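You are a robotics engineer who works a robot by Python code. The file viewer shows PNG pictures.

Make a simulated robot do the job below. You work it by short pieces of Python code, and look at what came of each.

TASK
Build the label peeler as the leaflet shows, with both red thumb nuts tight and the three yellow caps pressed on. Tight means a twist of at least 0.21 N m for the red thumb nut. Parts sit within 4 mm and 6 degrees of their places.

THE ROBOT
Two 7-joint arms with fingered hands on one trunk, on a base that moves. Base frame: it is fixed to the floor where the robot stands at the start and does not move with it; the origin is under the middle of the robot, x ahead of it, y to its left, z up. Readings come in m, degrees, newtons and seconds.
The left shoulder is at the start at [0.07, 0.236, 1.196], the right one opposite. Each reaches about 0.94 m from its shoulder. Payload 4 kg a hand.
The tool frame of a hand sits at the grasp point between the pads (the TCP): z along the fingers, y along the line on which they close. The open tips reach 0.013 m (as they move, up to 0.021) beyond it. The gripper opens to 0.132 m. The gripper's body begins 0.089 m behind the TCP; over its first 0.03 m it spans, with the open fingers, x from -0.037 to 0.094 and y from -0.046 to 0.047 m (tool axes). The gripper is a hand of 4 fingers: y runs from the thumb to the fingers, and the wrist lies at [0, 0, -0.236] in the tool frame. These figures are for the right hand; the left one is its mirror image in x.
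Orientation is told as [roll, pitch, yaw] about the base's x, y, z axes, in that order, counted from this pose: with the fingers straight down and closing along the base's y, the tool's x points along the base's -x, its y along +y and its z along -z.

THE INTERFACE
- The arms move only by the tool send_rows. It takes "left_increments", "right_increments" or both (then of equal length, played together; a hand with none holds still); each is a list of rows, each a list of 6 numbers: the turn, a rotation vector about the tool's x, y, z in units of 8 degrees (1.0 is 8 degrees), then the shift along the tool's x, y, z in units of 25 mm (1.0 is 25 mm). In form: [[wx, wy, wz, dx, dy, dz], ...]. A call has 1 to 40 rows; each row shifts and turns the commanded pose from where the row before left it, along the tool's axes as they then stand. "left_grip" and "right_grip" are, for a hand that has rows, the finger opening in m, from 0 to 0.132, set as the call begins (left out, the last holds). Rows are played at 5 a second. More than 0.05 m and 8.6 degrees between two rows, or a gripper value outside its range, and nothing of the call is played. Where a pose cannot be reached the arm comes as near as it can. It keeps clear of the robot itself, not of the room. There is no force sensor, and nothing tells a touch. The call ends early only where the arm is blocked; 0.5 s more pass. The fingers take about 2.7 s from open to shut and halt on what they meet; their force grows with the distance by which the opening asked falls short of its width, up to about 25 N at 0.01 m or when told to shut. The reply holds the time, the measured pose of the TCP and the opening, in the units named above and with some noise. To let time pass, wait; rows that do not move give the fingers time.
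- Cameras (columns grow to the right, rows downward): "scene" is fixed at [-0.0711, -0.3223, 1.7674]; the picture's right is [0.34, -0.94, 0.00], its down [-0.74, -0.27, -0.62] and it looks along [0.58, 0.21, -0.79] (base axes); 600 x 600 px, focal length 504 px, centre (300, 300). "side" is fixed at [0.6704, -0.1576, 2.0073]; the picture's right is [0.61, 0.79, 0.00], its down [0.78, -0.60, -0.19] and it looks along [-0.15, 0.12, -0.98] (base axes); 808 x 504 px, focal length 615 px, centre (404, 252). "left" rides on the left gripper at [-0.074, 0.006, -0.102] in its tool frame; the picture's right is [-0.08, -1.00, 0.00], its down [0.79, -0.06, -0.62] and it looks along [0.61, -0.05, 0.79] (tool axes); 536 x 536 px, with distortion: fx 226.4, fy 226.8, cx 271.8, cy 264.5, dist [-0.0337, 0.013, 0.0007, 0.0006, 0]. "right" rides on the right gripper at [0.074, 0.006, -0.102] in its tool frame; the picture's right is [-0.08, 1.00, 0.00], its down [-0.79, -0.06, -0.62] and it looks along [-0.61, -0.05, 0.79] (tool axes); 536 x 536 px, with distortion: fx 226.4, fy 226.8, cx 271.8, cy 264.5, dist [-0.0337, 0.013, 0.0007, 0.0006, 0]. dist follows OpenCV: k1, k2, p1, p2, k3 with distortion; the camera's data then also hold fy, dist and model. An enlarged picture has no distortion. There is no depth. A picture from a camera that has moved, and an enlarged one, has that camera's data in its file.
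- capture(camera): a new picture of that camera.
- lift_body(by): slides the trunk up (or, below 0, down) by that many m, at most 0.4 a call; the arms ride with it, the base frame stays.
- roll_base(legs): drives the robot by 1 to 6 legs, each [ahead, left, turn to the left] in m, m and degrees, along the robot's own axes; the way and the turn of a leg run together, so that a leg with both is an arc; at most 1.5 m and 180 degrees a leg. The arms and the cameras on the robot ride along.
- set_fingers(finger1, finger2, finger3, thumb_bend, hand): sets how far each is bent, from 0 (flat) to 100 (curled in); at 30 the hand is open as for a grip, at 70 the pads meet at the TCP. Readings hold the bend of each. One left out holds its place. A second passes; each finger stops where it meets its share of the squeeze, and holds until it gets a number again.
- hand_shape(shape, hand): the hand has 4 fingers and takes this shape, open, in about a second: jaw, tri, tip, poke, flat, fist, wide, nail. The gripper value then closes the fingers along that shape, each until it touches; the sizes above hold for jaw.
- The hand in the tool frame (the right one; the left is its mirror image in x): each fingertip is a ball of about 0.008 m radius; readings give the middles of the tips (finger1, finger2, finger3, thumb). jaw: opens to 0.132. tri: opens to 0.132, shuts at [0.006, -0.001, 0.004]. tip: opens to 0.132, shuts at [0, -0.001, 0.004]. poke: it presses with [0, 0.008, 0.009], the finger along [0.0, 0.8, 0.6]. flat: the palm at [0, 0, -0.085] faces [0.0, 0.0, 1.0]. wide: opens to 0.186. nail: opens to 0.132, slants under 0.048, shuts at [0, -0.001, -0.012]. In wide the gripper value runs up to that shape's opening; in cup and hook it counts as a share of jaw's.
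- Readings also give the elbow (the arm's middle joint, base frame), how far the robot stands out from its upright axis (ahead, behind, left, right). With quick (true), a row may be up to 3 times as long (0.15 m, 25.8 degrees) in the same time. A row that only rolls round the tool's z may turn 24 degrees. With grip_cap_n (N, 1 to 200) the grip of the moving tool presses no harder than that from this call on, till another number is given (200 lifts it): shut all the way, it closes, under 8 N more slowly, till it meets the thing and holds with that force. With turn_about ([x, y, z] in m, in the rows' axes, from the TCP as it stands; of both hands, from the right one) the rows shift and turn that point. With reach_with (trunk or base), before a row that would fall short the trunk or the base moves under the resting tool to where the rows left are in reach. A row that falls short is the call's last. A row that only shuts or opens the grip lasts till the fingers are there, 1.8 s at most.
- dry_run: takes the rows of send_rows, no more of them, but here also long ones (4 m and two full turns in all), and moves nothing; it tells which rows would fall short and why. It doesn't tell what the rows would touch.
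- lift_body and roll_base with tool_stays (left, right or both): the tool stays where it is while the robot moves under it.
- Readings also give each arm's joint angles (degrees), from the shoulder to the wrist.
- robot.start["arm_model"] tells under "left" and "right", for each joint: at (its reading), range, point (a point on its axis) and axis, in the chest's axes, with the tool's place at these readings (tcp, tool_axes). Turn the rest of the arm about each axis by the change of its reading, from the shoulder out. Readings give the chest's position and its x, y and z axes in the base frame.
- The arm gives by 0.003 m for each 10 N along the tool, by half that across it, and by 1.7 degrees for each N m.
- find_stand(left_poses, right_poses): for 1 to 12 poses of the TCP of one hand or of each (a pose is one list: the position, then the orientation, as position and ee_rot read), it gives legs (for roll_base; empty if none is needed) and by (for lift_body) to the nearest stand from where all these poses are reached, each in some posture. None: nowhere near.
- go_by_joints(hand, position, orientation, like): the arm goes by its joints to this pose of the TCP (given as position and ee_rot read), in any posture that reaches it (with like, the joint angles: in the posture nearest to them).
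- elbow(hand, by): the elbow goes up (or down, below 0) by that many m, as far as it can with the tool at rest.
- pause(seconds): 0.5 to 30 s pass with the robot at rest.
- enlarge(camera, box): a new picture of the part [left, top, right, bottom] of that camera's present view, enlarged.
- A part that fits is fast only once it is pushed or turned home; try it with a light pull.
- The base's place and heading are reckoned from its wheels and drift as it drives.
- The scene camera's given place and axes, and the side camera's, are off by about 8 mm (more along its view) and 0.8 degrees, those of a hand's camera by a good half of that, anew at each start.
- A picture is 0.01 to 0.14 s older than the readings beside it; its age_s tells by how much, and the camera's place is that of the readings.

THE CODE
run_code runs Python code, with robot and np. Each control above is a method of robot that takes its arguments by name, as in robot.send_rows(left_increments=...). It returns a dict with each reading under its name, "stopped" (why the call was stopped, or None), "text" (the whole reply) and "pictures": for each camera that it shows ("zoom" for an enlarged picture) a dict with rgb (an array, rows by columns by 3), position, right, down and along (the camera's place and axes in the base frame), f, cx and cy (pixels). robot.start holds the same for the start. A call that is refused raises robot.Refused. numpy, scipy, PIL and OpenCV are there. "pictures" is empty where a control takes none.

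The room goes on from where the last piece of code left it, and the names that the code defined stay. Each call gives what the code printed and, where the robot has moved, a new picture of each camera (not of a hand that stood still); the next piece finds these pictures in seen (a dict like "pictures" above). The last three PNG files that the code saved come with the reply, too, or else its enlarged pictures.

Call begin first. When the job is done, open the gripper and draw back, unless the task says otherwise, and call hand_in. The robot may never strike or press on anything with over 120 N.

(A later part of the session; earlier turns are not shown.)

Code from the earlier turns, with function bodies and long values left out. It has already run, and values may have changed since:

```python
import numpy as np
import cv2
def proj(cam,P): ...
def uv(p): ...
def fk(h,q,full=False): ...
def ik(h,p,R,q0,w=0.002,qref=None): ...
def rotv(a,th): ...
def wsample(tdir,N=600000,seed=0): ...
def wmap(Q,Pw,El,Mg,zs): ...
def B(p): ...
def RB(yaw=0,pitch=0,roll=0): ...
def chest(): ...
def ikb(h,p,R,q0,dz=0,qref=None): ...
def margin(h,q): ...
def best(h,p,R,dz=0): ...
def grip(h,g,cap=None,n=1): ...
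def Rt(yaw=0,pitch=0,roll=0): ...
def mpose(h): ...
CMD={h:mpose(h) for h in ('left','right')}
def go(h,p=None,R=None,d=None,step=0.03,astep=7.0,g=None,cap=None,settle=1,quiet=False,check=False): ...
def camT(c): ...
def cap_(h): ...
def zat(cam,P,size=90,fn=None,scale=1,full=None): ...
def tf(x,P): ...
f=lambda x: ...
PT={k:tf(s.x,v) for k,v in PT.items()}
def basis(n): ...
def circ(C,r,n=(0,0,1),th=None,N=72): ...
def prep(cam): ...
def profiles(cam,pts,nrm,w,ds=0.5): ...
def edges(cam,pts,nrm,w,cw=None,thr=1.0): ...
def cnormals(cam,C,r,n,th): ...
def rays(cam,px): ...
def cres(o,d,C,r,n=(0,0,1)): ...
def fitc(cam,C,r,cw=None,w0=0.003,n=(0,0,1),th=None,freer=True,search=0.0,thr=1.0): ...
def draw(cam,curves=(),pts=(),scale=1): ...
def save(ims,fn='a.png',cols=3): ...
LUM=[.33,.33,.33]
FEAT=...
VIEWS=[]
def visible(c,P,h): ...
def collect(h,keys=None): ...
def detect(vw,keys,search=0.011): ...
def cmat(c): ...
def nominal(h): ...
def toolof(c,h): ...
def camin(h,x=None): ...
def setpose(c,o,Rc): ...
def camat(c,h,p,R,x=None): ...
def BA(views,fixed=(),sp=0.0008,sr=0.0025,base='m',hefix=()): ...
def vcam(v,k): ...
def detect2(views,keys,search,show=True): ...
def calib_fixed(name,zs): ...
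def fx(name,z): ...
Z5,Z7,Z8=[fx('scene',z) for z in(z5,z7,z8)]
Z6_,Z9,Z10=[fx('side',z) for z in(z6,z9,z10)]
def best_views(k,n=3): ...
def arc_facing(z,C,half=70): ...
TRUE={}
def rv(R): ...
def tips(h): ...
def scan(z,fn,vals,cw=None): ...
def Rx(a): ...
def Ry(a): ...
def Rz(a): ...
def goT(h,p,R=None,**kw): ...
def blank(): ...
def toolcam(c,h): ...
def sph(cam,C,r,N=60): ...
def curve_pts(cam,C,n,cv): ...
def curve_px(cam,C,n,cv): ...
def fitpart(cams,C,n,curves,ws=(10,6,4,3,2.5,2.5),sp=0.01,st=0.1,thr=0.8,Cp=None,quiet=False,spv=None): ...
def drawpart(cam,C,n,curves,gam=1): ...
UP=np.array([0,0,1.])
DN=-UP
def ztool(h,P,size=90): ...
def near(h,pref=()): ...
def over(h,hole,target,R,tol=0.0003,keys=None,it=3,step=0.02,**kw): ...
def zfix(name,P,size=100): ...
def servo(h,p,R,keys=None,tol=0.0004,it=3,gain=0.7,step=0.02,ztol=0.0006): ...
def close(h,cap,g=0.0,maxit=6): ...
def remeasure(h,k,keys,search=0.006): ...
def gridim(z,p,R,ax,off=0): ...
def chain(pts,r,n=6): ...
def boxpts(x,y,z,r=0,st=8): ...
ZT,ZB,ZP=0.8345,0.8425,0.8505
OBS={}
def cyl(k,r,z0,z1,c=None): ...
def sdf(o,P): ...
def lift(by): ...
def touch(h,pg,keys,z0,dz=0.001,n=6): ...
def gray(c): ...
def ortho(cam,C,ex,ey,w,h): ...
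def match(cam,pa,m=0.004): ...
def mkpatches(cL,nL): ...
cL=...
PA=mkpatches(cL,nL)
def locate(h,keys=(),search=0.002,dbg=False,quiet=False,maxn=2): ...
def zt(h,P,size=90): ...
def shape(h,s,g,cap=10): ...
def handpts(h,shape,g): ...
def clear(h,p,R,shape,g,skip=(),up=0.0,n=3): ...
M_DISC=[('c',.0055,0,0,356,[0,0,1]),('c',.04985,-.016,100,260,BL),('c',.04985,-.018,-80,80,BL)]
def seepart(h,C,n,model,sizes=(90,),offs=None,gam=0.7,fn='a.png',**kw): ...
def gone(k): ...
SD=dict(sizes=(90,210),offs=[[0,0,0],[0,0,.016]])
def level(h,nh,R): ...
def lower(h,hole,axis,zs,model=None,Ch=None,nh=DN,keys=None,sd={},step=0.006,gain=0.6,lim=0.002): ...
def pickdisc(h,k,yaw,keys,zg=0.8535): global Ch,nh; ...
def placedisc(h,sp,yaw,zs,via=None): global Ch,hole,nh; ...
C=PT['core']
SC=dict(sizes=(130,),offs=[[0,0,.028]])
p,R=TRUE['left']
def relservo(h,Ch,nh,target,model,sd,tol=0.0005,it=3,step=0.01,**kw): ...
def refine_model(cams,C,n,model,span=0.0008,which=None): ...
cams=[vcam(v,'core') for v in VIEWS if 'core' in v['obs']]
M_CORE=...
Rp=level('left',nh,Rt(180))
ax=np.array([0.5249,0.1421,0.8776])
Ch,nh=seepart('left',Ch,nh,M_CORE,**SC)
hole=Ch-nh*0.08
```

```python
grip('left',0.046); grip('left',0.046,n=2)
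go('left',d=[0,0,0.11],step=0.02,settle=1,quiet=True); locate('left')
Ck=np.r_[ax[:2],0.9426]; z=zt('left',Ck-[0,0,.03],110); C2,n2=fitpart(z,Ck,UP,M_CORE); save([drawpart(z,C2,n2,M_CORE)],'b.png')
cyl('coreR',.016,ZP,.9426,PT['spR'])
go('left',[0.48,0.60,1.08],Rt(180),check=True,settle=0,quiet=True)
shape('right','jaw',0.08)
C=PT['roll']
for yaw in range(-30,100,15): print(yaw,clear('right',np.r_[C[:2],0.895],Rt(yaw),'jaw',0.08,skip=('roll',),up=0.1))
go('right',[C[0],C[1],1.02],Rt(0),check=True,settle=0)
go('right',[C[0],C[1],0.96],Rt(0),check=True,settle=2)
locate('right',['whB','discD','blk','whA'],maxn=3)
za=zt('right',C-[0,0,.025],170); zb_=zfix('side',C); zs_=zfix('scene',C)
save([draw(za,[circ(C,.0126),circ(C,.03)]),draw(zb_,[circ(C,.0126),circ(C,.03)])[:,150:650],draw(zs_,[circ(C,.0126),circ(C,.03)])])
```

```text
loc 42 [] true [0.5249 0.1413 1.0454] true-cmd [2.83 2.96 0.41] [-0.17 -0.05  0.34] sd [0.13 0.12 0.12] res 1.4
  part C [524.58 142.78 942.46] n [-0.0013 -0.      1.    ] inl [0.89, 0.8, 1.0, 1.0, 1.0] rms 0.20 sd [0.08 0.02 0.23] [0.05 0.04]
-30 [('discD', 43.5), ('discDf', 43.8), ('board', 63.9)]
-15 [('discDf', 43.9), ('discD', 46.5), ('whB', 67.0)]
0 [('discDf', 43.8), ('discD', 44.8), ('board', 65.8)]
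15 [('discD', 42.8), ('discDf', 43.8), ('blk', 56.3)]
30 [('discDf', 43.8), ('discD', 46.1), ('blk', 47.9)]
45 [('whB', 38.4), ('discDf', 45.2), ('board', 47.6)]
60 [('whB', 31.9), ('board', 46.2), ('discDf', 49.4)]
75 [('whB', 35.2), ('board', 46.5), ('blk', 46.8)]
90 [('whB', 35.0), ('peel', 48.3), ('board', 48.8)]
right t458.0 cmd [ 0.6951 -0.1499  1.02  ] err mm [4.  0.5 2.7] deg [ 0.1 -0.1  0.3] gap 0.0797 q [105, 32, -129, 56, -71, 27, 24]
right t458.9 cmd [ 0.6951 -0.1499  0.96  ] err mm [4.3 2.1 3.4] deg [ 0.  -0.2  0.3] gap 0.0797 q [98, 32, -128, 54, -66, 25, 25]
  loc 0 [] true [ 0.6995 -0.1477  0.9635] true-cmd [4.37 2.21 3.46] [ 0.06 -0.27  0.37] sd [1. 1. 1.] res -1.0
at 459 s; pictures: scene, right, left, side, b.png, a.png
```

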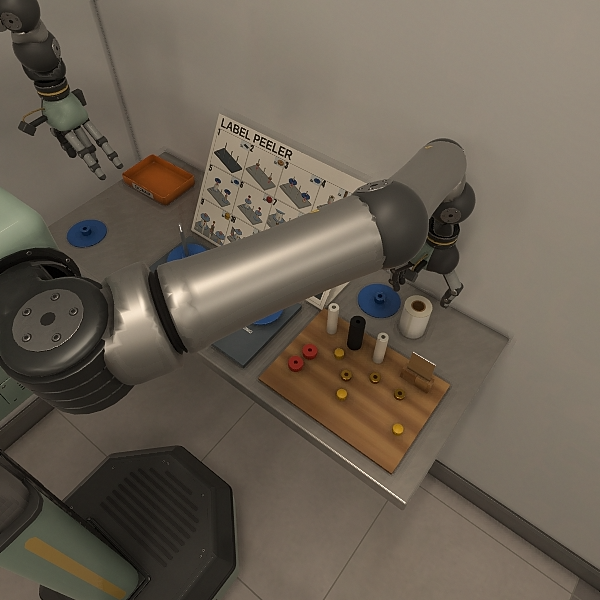

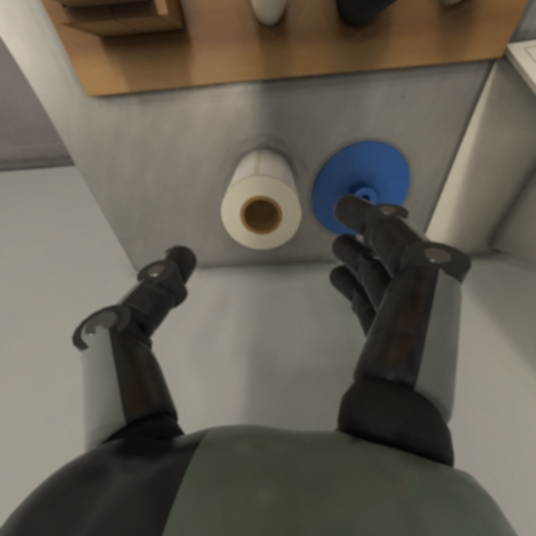

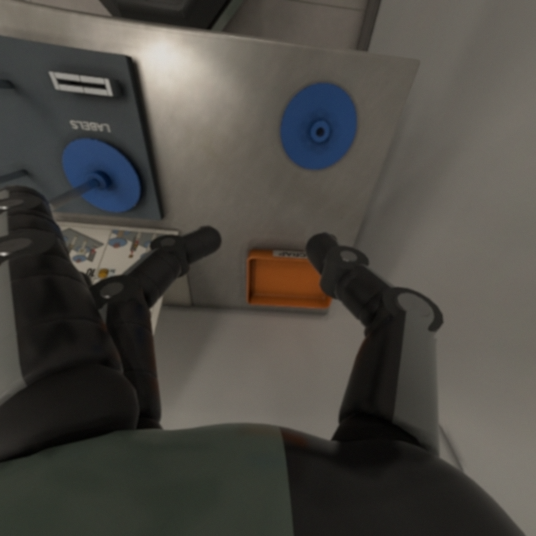

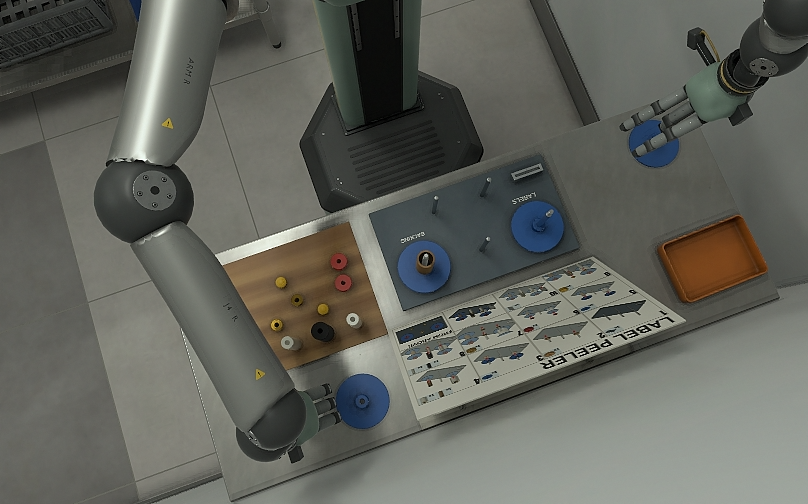

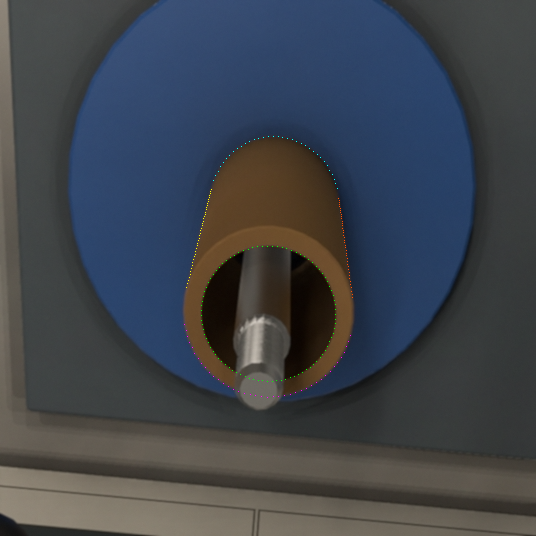

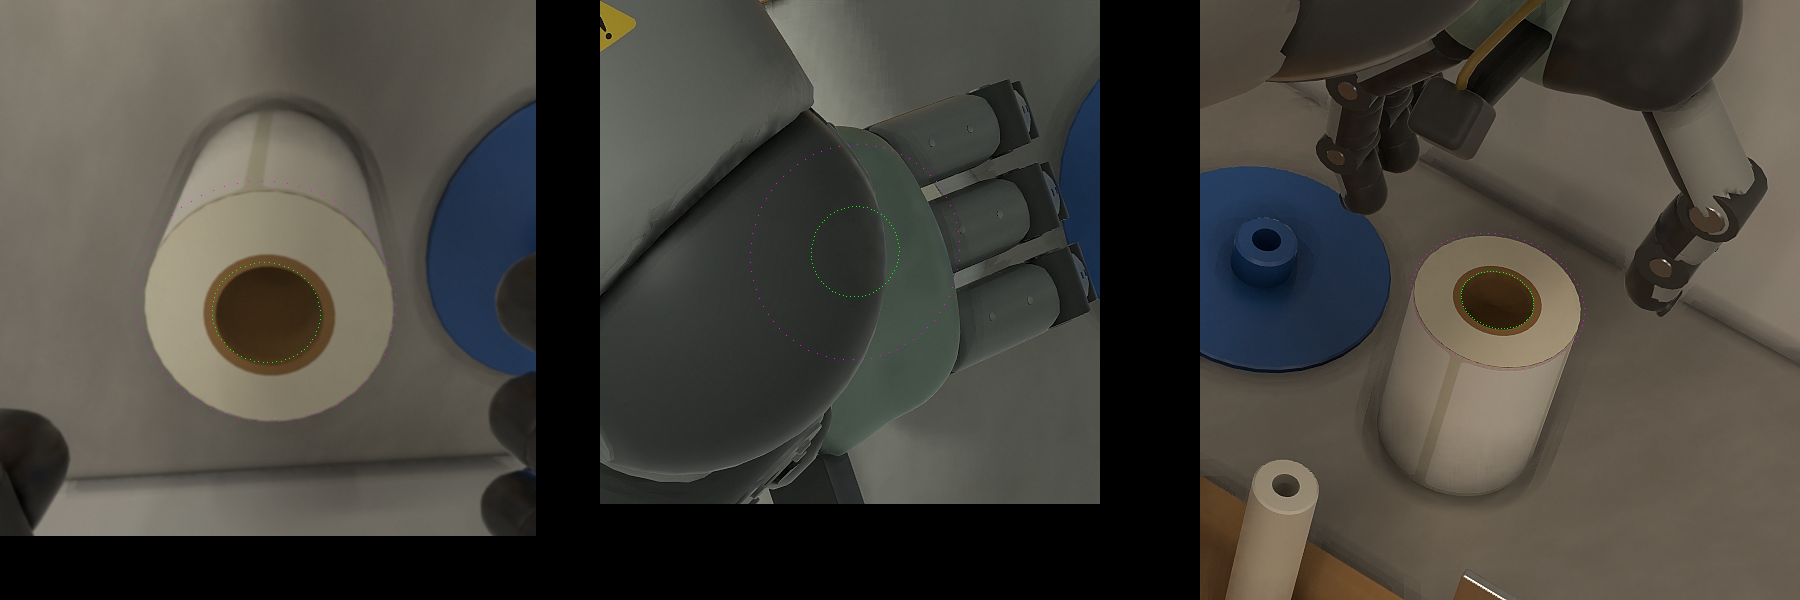

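```python
def rebase(h):
    CMD[h]=(TRUE[h][0].copy(),TRUE[h][1].copy())
M_ROLL=[('c',.01258,0,0,356,LUM),('c',.016,0,0,356,LUM),('c',.029,-.0005,100,260,None),('l',.029,-.075,-.003,1,None),('l',.029,-.075,-.003,-1,None)]
C2,n2=fitpart([zs_,Z6_],np.r_[C[:2],.9146],UP,M_ROLL[:2],st=0.0005,ws=(6,4,3,2.5))
refine_model([zs_,Z6_,Z5],C2,UP,M_ROLL); refine_model([zs_,Z6_,Z5],C2,UP,[('c',.029,-.08,-70,70,None)],which='z')
PT['roll']=C2; C=C2
rebase('right')
SR=dict(sizes=(170,),offs=[[0,0,.022]])
p,R=TRUE['right']; Ch,nh=seepart('right',R.T@(C-p),DN,M_ROLL,ws=(14,8,4,3,2.5),**SR); print(R.T@(C-p),R.T@UP)
```

```text
part C [ 695.33 -149.8   914.58] n [ 0. -0.  1.] inl [1.0, 0.03, 1.0, 0.97] rms 0.66 sd [0.1  0.06 0.15] [0.03 0.03]
  curve 0 ('c', 0.01258, 0) delta mm [0.06 2.82 2.8 ]
  curve 1 ('c', 0.016, 0) delta mm [-0.56 -0.61 -0.61]
  curve 2 ('c', 0.029, -0.0005) delta mm [ 0.37 -0.04  0.41]
  curve 3 ('l', 0.029, -0.075) delta mm [ 0.1  -1.06 -0.01]
  curve 4 ('l', 0.029, -0.075) delta mm [ 0.03 -0.67 -0.13]
  curve 0 ('c', 0.029, -0.08) delta mm [1.49 0.31 1.65]
  part C [ 3.7  -1.62 48.01] n [-0.0003  0.002  -1.    ] inl [1.0, 0.0, 1.0, 1.0, 0.88] rms 0.32 sd [0.08 0.04 0.15] [0.12 0.07]
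[ 0.0044 -0.0021  0.0489] [-0.0048  0.0011 -1.    ]
at 459 s; pictures: a.png
```

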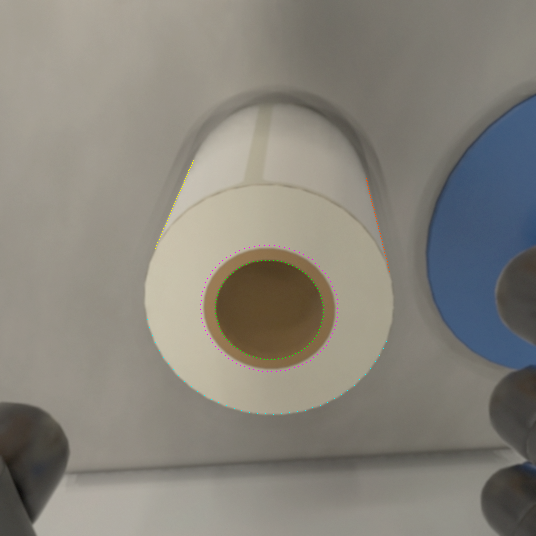

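```python
M_ROLL=[('c',.01258,0,0,356,LUM),('c',.0154,0,0,356,LUM),('c',.02898,0,100,260,None),('l',.029,-.075,-.003,1,None),('l',.029,-.075,-.003,-1,None),('c',.029,-.0785,-65,65,None)]
Ch,nh=seepart('right',Ch,nh,M_ROLL,**SR)
Ch,nh=relservo('right',Ch,nh,[0,-0.0003,-0.016],M_ROLL,SR,tol=0.0008)
close('right',12); gone('roll')
Ch,nh=seepart('right',Ch,nh,M_ROLL,fn='b.png',ws=(22,14,8,4,3,2.5),**SR)
go('right',d=[0,0,0.016],step=0.008,settle=3,quiet=True)
Ch,nh=seepart('right',Ch,nh,M_ROLL,**SR)
```

```text
part C [ 3.5  -1.66 48.49] n [-0.0025  0.002  -1.    ] inl [1.0, 1.0, 1.0, 1.0, 0.88, 0.94] rms 0.28 sd [0.06 0.03 0.12] [0.06 0.05]
  part C [  0.24   0.57 -16.22] n [-0.0032  0.0017 -1.    ] inl [0.94, 1.0, 1.0, 0.97, 0.9, 0.91] rms 0.36 sd [0.05 0.02 0.05] [0.05 0.04]
  part C [ -0.24  -0.67 -16.85] n [-0.0037  0.0016 -1.    ] inl [0.93, 1.0, 1.0, 0.97, 0.88, 0.94] rms 0.36 sd [0.05 0.02 0.05] [0.05 0.04]
  closed after 3 gap 0.0468 [[0.0234, 0.0226, 0.0049], [-0.0003, 0.033, 0.0049], [-0.023, 0.0236, 0.0057], [-0.0003, -0.0378, 0.0031]]
  part C [ -0.29  -1.44 -16.98] n [-0.0027  0.0018 -1.    ] inl [0.94, 1.0, 0.9, 1.0, 0.55, 0.84] rms 0.39 sd [0.05 0.02 0.06] [0.05 0.05]
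  part C [ -0.24  -1.43 -16.96] n [-0.0063 -0.0024 -1.    ] inl [1.0, 1.0, 0.88, 1.0, 0.5, 0.97] rms 0.36 sd [0.05 0.02 0.06] [0.05 0.05]
at 466 s; pictures: scene, right, side, b.png, a.png
```

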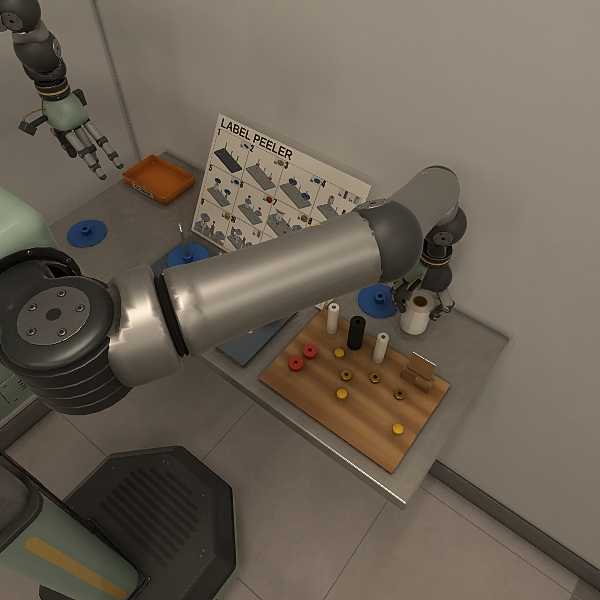

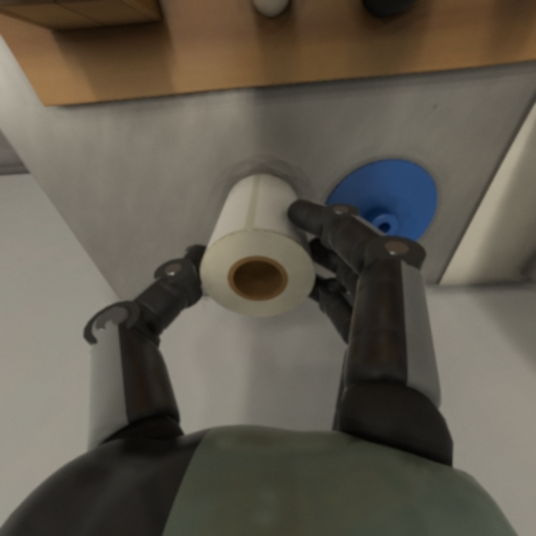

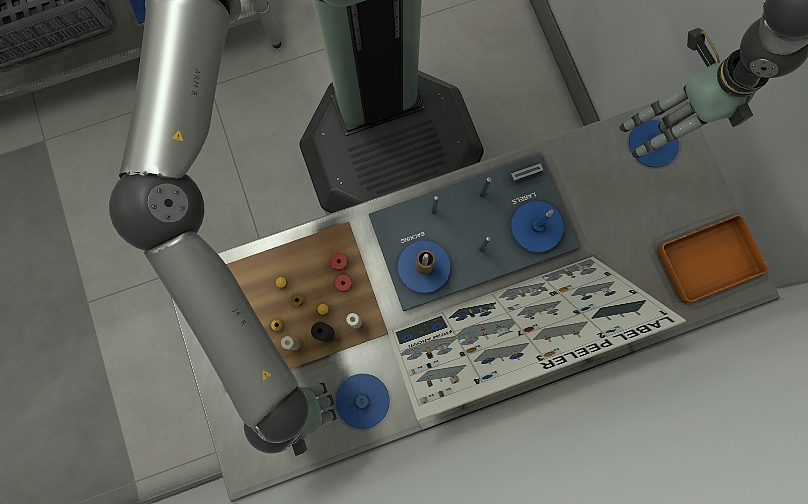

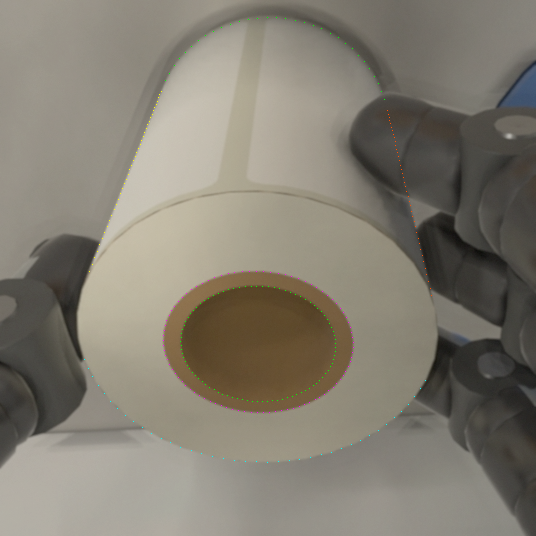

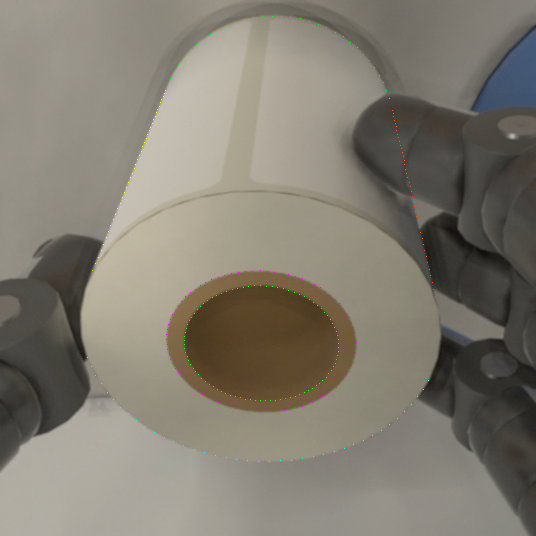

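```python
go('right',[0.68,-0.145,1.07],step=0.02,settle=0,quiet=True,check=True)
go('right',[0.53,-0.05,1.07],step=0.02,settle=0,quiet=True,check=True)
go('right',[PT['spL'][0],PT['spL'][1],1.065],Rt(0),step=0.02,settle=2,check=True)
locate('right',near('right')); rebase('right'); Ch,nh=seepart('right',Ch,nh,M_ROLL,**SR); assert abs(Ch[2]+0.017)<0.003
print(clear('right',np.r_[PT['spL'][:2],0.9255],Rt(0),'jaw',0.08,skip=('spL',),up=0.1))
Rp=level('right',nh,Rt(0)); hole=Ch-nh*0.08; ax=np.array([0.5282,0.3721,0.8776])
over('right',hole,np.r_[ax[:2],0.95],Rp,tol=0.002,it=1,step=0.012)
over('right',hole,np.r_[ax[:2],0.89],Rp,tol=0.002,it=1,step=0.012)
Ch,nh=seepart('right',Ch,nh,M_ROLL,**SR); hole=Ch-nh*0.08
e=over('right',hole,ax+[0,0,0.002],Rp,tol=0.0006,it=4,step=0.006); assert np.linalg.norm(e[:2])<0.001
ok=lower('right',hole,ax,[0.874,0.867,0.8632],M_ROLL,Ch,nh,sd=SR,gain=0.5,step=0.004)
```

```text
right t476.4 cmd [0.5282 0.3716 1.065 ] err mm [ 2.  -0.9  1.1] deg [ 0.3  0.2 -0.3] gap 0.0463 q [110, -12, -108, 77, -72, 24, 90]
  loc 31 ['pinB'] true [0.5295 0.3709 1.0662] true-cmd [ 1.35 -0.66  1.21] [ 0.33  0.25 -0.17] sd [0.14 0.1  0.13] res 1.3
  part C [ -0.3   -0.65 -16.88] n [ 0.0022  0.0091 -1.    ] inl [1.0, 1.0, 0.95, 1.0, 0.47, 0.97] rms 0.28 sd [0.05 0.02 0.05] [0.04 0.04]
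[('pinB', 37.9), ('dL', 47.6), ('dLf', 49.5)]
  over: err mm [ 0.3  -0.27 -0.14] n (27, 1) true-cmd [ 0.5 -0.  -0.1] [-0.22  0.14 -0.19]
  over: err mm [-0.74 -0.23  0.77] n (15, 1) true-cmd [-0.3 -0.2  0.6] [-0.23  0.14 -0.17]
  part C [ -0.33  -0.66 -16.85] n [ 0.0021  0.0094 -1.    ] inl [0.97, 1.0, 0.9, 1.0, 0.38, 0.97] rms 0.30 sd [0.05 0.02 0.06] [0.05 0.04]
  over: err mm [0.39 0.03 0.01] n (16, 1) true-cmd [ 0.1 -0.2  0.6] [-0.22  0.12 -0.17]
z 0.8740 err mm [-0.43 -0.05  0.09] n (11, 1) true-cmd [-0.5 -0.2  0.7] gap 0.0463
  part C [ -0.33  -0.66 -16.86] n [ 0.0022  0.0094 -1.    ] inl [0.89, 0.93, 0.8, 1.0, 0.4, 0.97] rms 0.32 sd [0.05 0.02 0.06] [0.05 0.04]
z 0.8670 err mm [ 0.2  -0.37 -0.3 ] n (11, 0) true-cmd [-0.1 -0.6  0.4] gap 0.0463
  part C [ -0.33  -0.66 -16.86] n [ 0.0027  0.0098 -0.9999] inl [0.85, 0.94, 0.85, 1.0, 0.4, 0.97] rms 0.35 sd [0.05 0.02 0.06] [0.05 0.04]
z 0.8632 err mm [0.69 0.18 0.07] n (10, 0) true-cmd [ 0.6 -0.3  0.5] gap 0.0463
  part C [ -0.4   -0.66 -16.8 ] n [ 0.003   0.0115 -0.9999] inl [0.88, 0.9, 0.85, 1.0, 0.53, 0.94] rms 0.38 sd [0.05 0.02 0.06] [0.05 0.04]
at 482 s; pictures: scene, right, side, a.png
```

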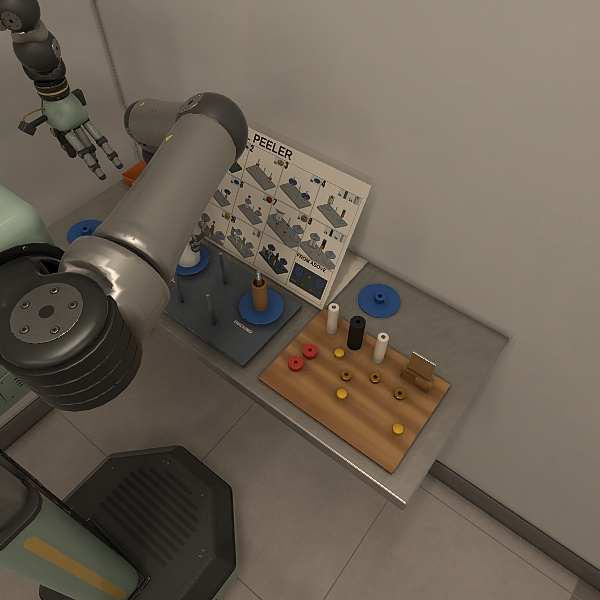

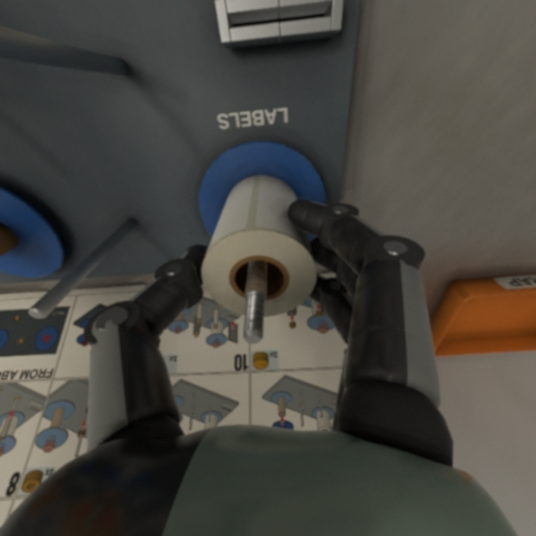

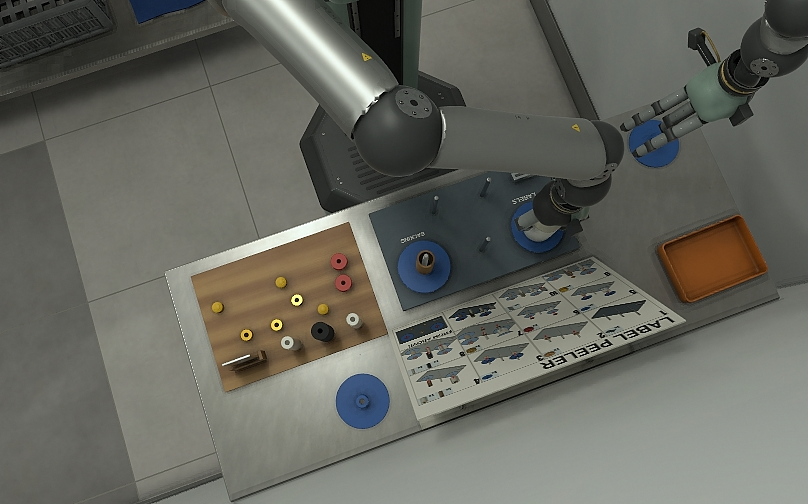

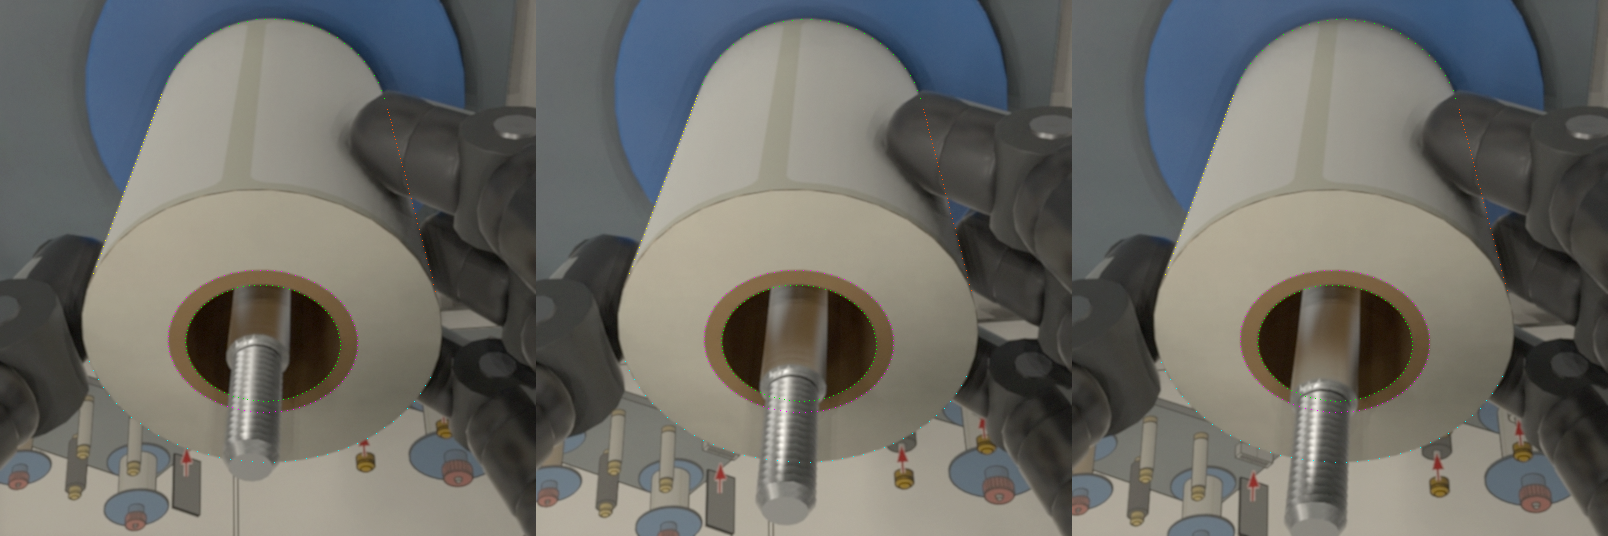

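```python
grip('right',0.08); grip('right',0.08,n=2)
go('right',d=[0,0,0.12],step=0.02,settle=1,quiet=True); locate('right')
Ck=np.r_[ax[:2],0.9426]; z=zt('right',Ck-[0,0,.03],130); C2,n2=fitpart(z,Ck,UP,M_ROLL); save([drawpart(z,C2,n2,M_ROLL)],'b.png')
cyl('rollL',.029,ZP,.9426,PT['spL'])
go('right',[0.56,0.30,1.06],Rt(0),settle=2,check=True,g=0.132); grip('right',0.132,n=3); locate('right')
exL,eyL=PA['L5_3']['ex'],PA['L5_3']['ey']
ims=[]
for a,b in [(0.15,-0.005),(0.05,-0.005),(0.15,-0.09),(0.05,-0.09),(-0.05,-0.09),(-0.15,-0.09)]:
    Pc=cL+a*exL+b*eyL; z=zt('right',Pc,130)
    X,Y=np.meshgrid(np.linspace(.055,-.055,520),np.linspace(.05,-.05,472)); px=proj(z,Pc+X.reshape(-1,1)*exL+Y.reshape(-1,1)*eyL).astype(np.float32)
    ims.append(cv2.remap(z['rgb'],px[:,0].reshape(X.shape),px[:,1].reshape(X.shape),cv2.INTER_CUBIC))
save(ims)
```

```text
loc 43 [] true [0.5281 0.3748 1.0462] true-cmd [-0.07  1.12  0.32] [-0.22  0.14 -0.16] sd [0.16 0.11 0.13] res 2.0
  part C [529.09 372.1  942.53] n [ 0.0025 -0.0004  1.    ] inl [0.88, 0.91, 1.0, 1.0, 1.0, 0.94] rms 0.32 sd [0.07 0.03 0.17] [0.06 0.05]
right t487.7 cmd [0.56 0.3  1.06] err mm [ 1.  -2.5  3. ] deg [-0.3 -0.1 -0.1] gap 0.1321 q [109, -2, -111, 83, -71, 22, 85]
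  loc 47 [] true [0.5607 0.2986 1.0622] true-cmd [ 0.65 -1.35  2.23] [-0.19 -0.12 -0.12] sd [0.14 0.12 0.1 ] res 1.8
at 488 s; pictures: scene, right, side, b.png, a.png
```

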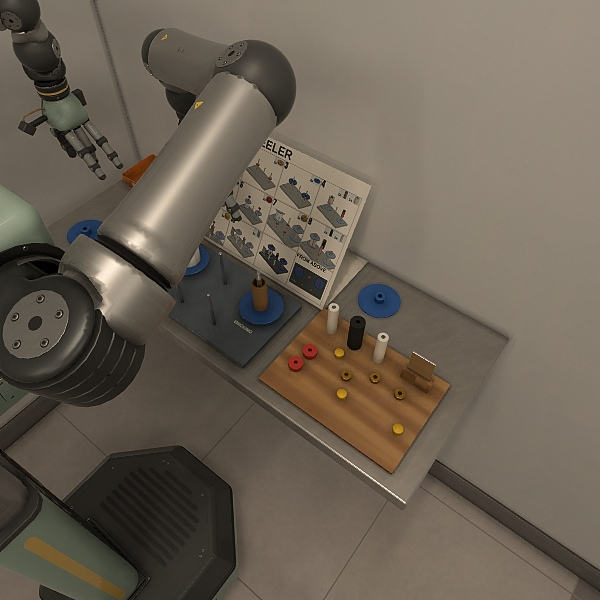

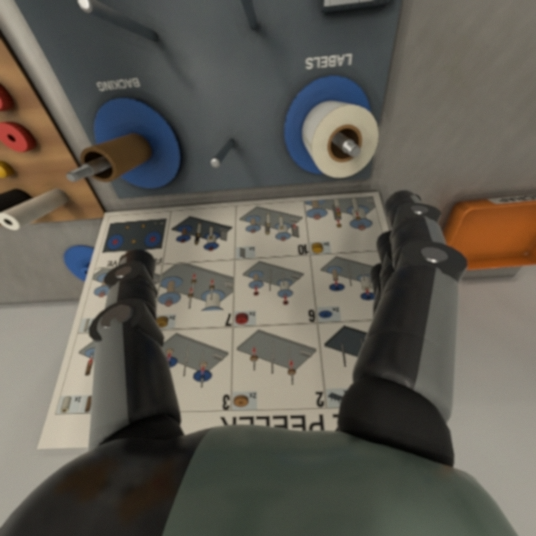

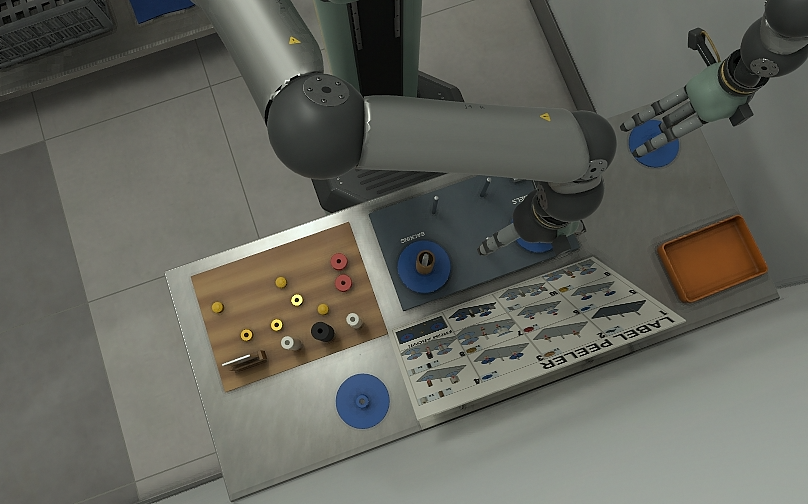

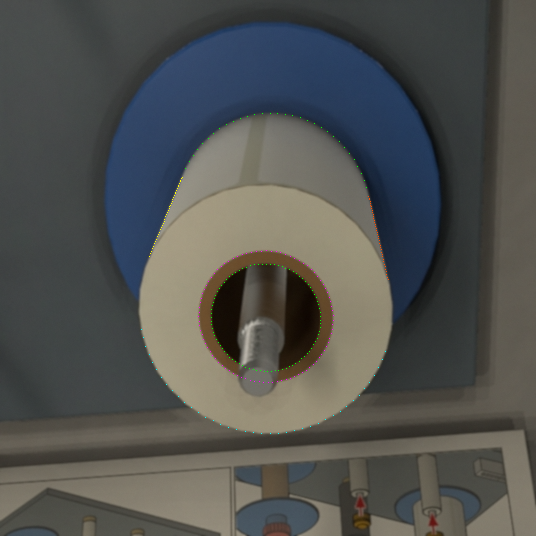

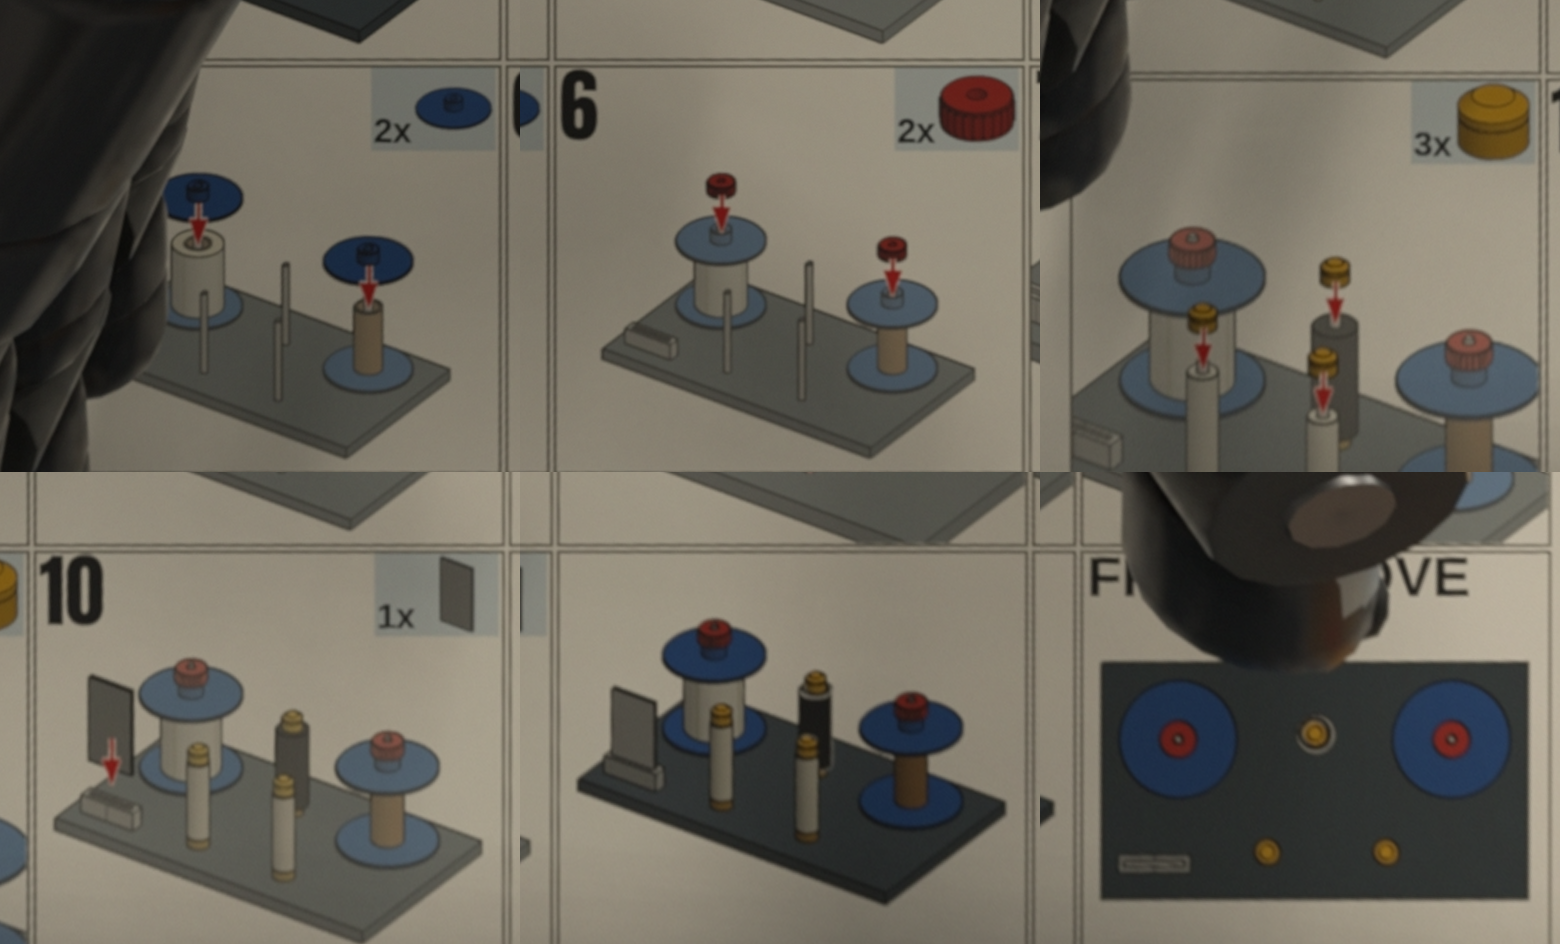

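```python
OBS['prop']=('b',np.array([.61,.03,ZT]),np.array([.82,.46,0.86])); OBS['wall']=('b',np.array([.81,-1,0]),np.array([.9,1,2.]))
for yaw in range(60,190,10): print(yaw,clear('right',np.r_[PT['discD'][:2],0.8535],Rt(yaw),'tip',0.036,skip=('discD','discDf'),up=0.1))
go('right',[0.52,0.10,1.07],Rt(40),check=True,settle=0,quiet=True)
shape('right','tip',0.036)
go('right',[0.60,-0.10,1.05],Rt(110),check=True,settle=0,quiet=True)
```

```text
60 [('leaflet', 2.0), ('prop', 2.9), ('board', 9.5)]
70 [('board', 7.6), ('leaflet', 16.6), ('prop', 17.0)]
80 [('board', 7.5), ('blk', 14.5), ('leaflet', 21.2)]
90 [('board', 9.1), ('blk', 13.0), ('whA', 20.0)]
100 [('board', 7.5), ('blk', 19.5), ('leaflet', 21.2)]
110 [('board', 7.6), ('blk', 12.2), ('leaflet', 22.3)]
120 [('board', 9.5), ('blk', 16.4), ('leaflet', 25.2)]
130 [('board', 13.9), ('leaflet', 26.6), ('wall', 27.1)]
140 [('wall', 16.4), ('board', 20.0), ('leaflet', 25.9)]
150 [('wall', 7.9), ('leaflet', 25.9), ('board', 29.1)]
160 [('wall', 1.9), ('leaflet', 22.2), ('prop', 36.3)]
170 [('wall', -1.4), ('leaflet', 19.9), ('prop', 34.7)]
180 [('wall', -1.9), ('leaflet', 19.1), ('prop', 34.1)]
at 498 s; pictures: scene, right, side
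```

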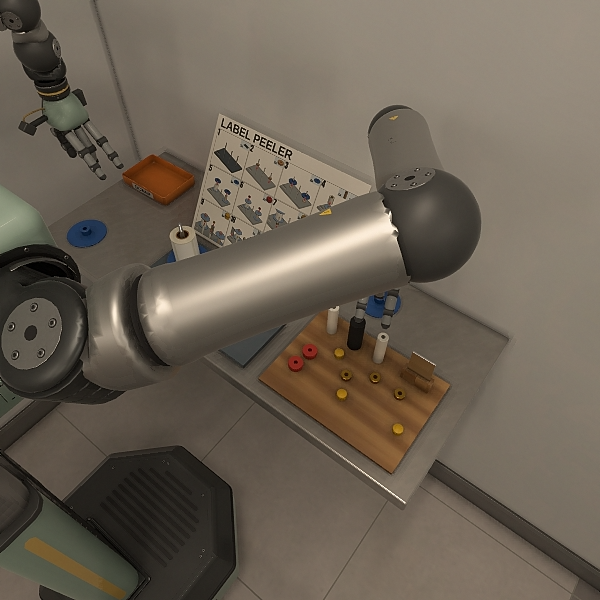

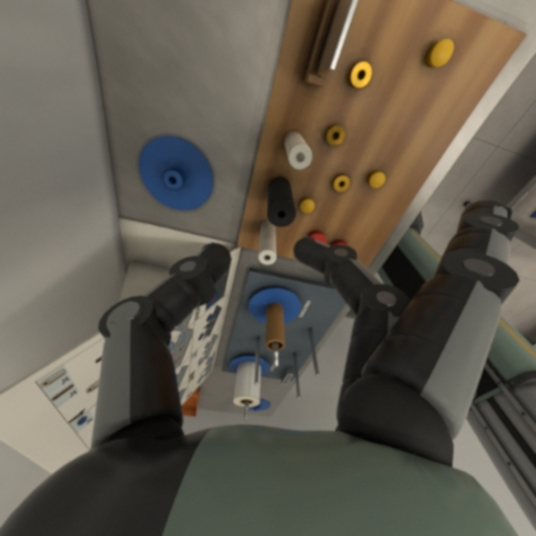

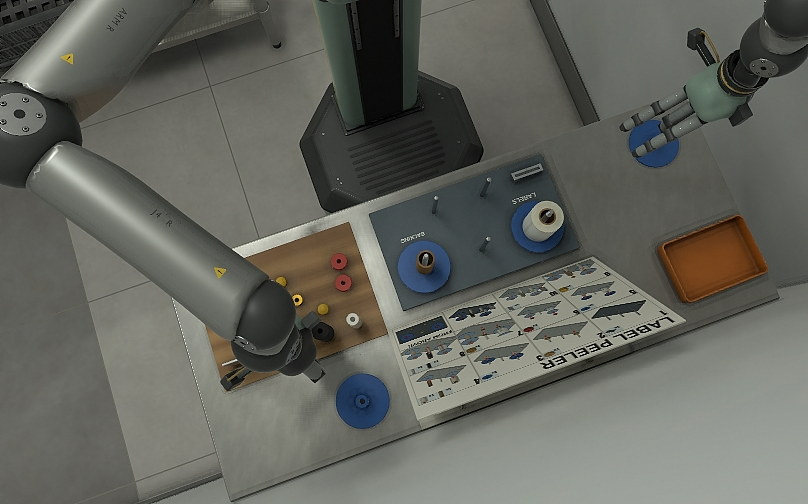

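```python
def pickdisc2(h,k,yaw,zt_=0.0007):
    global Ch,nh
    C=PT[k]; Rg=Rt(yaw); print(clear(h,np.r_[C[:2],0.8535],Rg,'tip',0.036,skip=(k,k+'f'),up=0.1))
    go(h,[C[0],C[1],1.0],Rg,check=True,settle=0,quiet=True,step=0.02)
    go(h,[C[0],C[1],0.88],Rg,check=True,settle=2,step=0.02)
    p,R=locate(h,[k]); Ch,nh=seepart(h,R.T@(C-p),DN,M_DISC,**SD)
    Ch,nh=relservo(h,Ch,nh,[0,-0.0002,0.005],M_DISC,SD,tol=0.0006)
    Ch,nh=relservo(h,Ch,nh,[0,-0.0002,zt_],M_DISC,SD,it=1)
    close(h,7); gone(k)
    go(h,d=[0,0,0.024],step=0.008,settle=1,quiet=True)
    Ch,nh=seepart(h,Ch,DN,M_DISC,ws=(22,14,8,4,3,2.5),**SD); assert abs(Ch[2])<0.0025
pickdisc2('right','discD',125)
```

```text
[('board', 11.4), ('blk', 22.2), ('leaflet', 27.2)]
right t503.0 cmd [ 0.7169 -0.0519  0.88  ] err mm [1.7 0.5 5.2] deg [-0.4 -0.  -0.1] gap 0.0365 q [88, 18, -129, 44, -59, 25, -91]
  loc 0 ['discD'] true [ 0.7185 -0.0511  0.885 ] true-cmd [1.62 0.85 5.02] [-0.28 -0.11  0.03] sd [0.24 0.46 0.91] res 0.0
  part C [-0.43  1.77 32.42] n [ 0.0077  0.0028 -1.    ] inl [1.0, 0.47, 0.0, 1.0, 0.65, 0.78] rms 0.39 sd [0.07 0.02 0.12] [0.07 0.11]
  part C [ 0.69 -0.36  3.4 ] n [ 0.0067  0.0042 -1.    ] inl [1.0, 0.5, 0.0, 1.0, 0.72, 0.57] rms 0.41 sd [0.07 0.02 0.1 ] [0.06 0.09]
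  part C [-0.29 -0.24  3.74] n [ 0.0076  0.0037 -1.    ] inl [1.0, 0.5, 0.0, 1.0, 0.7, 0.57] rms 0.41 sd [0.07 0.02 0.1 ] [0.05 0.09]
  part C [ 0.04 -1.16  4.74] n [ 0.0073  0.0038 -1.    ] inl [1.0, 0.5, 0.0, 1.0, 0.68, 0.57] rms 0.38 sd [0.07 0.02 0.1 ] [0.06 0.09]
  part C [0.03 0.02 0.42] n [ 0.0074  0.0045 -1.    ] inl [1.0, 0.5, 0.0, 1.0, 0.68, 0.5] rms 0.43 sd [0.07 0.02 0.1 ] [0.05 0.08]
  closed after 3 gap 0.0205 [[0.023, 0.0854, 0.001], [-0.0001, 0.0167, 0.0043], [-0.0227, 0.0769, 0.0039], [0.0, -0.0183, 0.0043]]
  part C [-0.24 -0.18  0.  ] n [ 0.0039 -0.0047 -1.    ] inl [1.0, 0.45, 0.0, 1.0, 0.57, 0.53] rms 0.41 sd [0.07 0.02 0.09] [0.05 0.1 ]
at 510 s; pictures: scene, right, side, a.png
```

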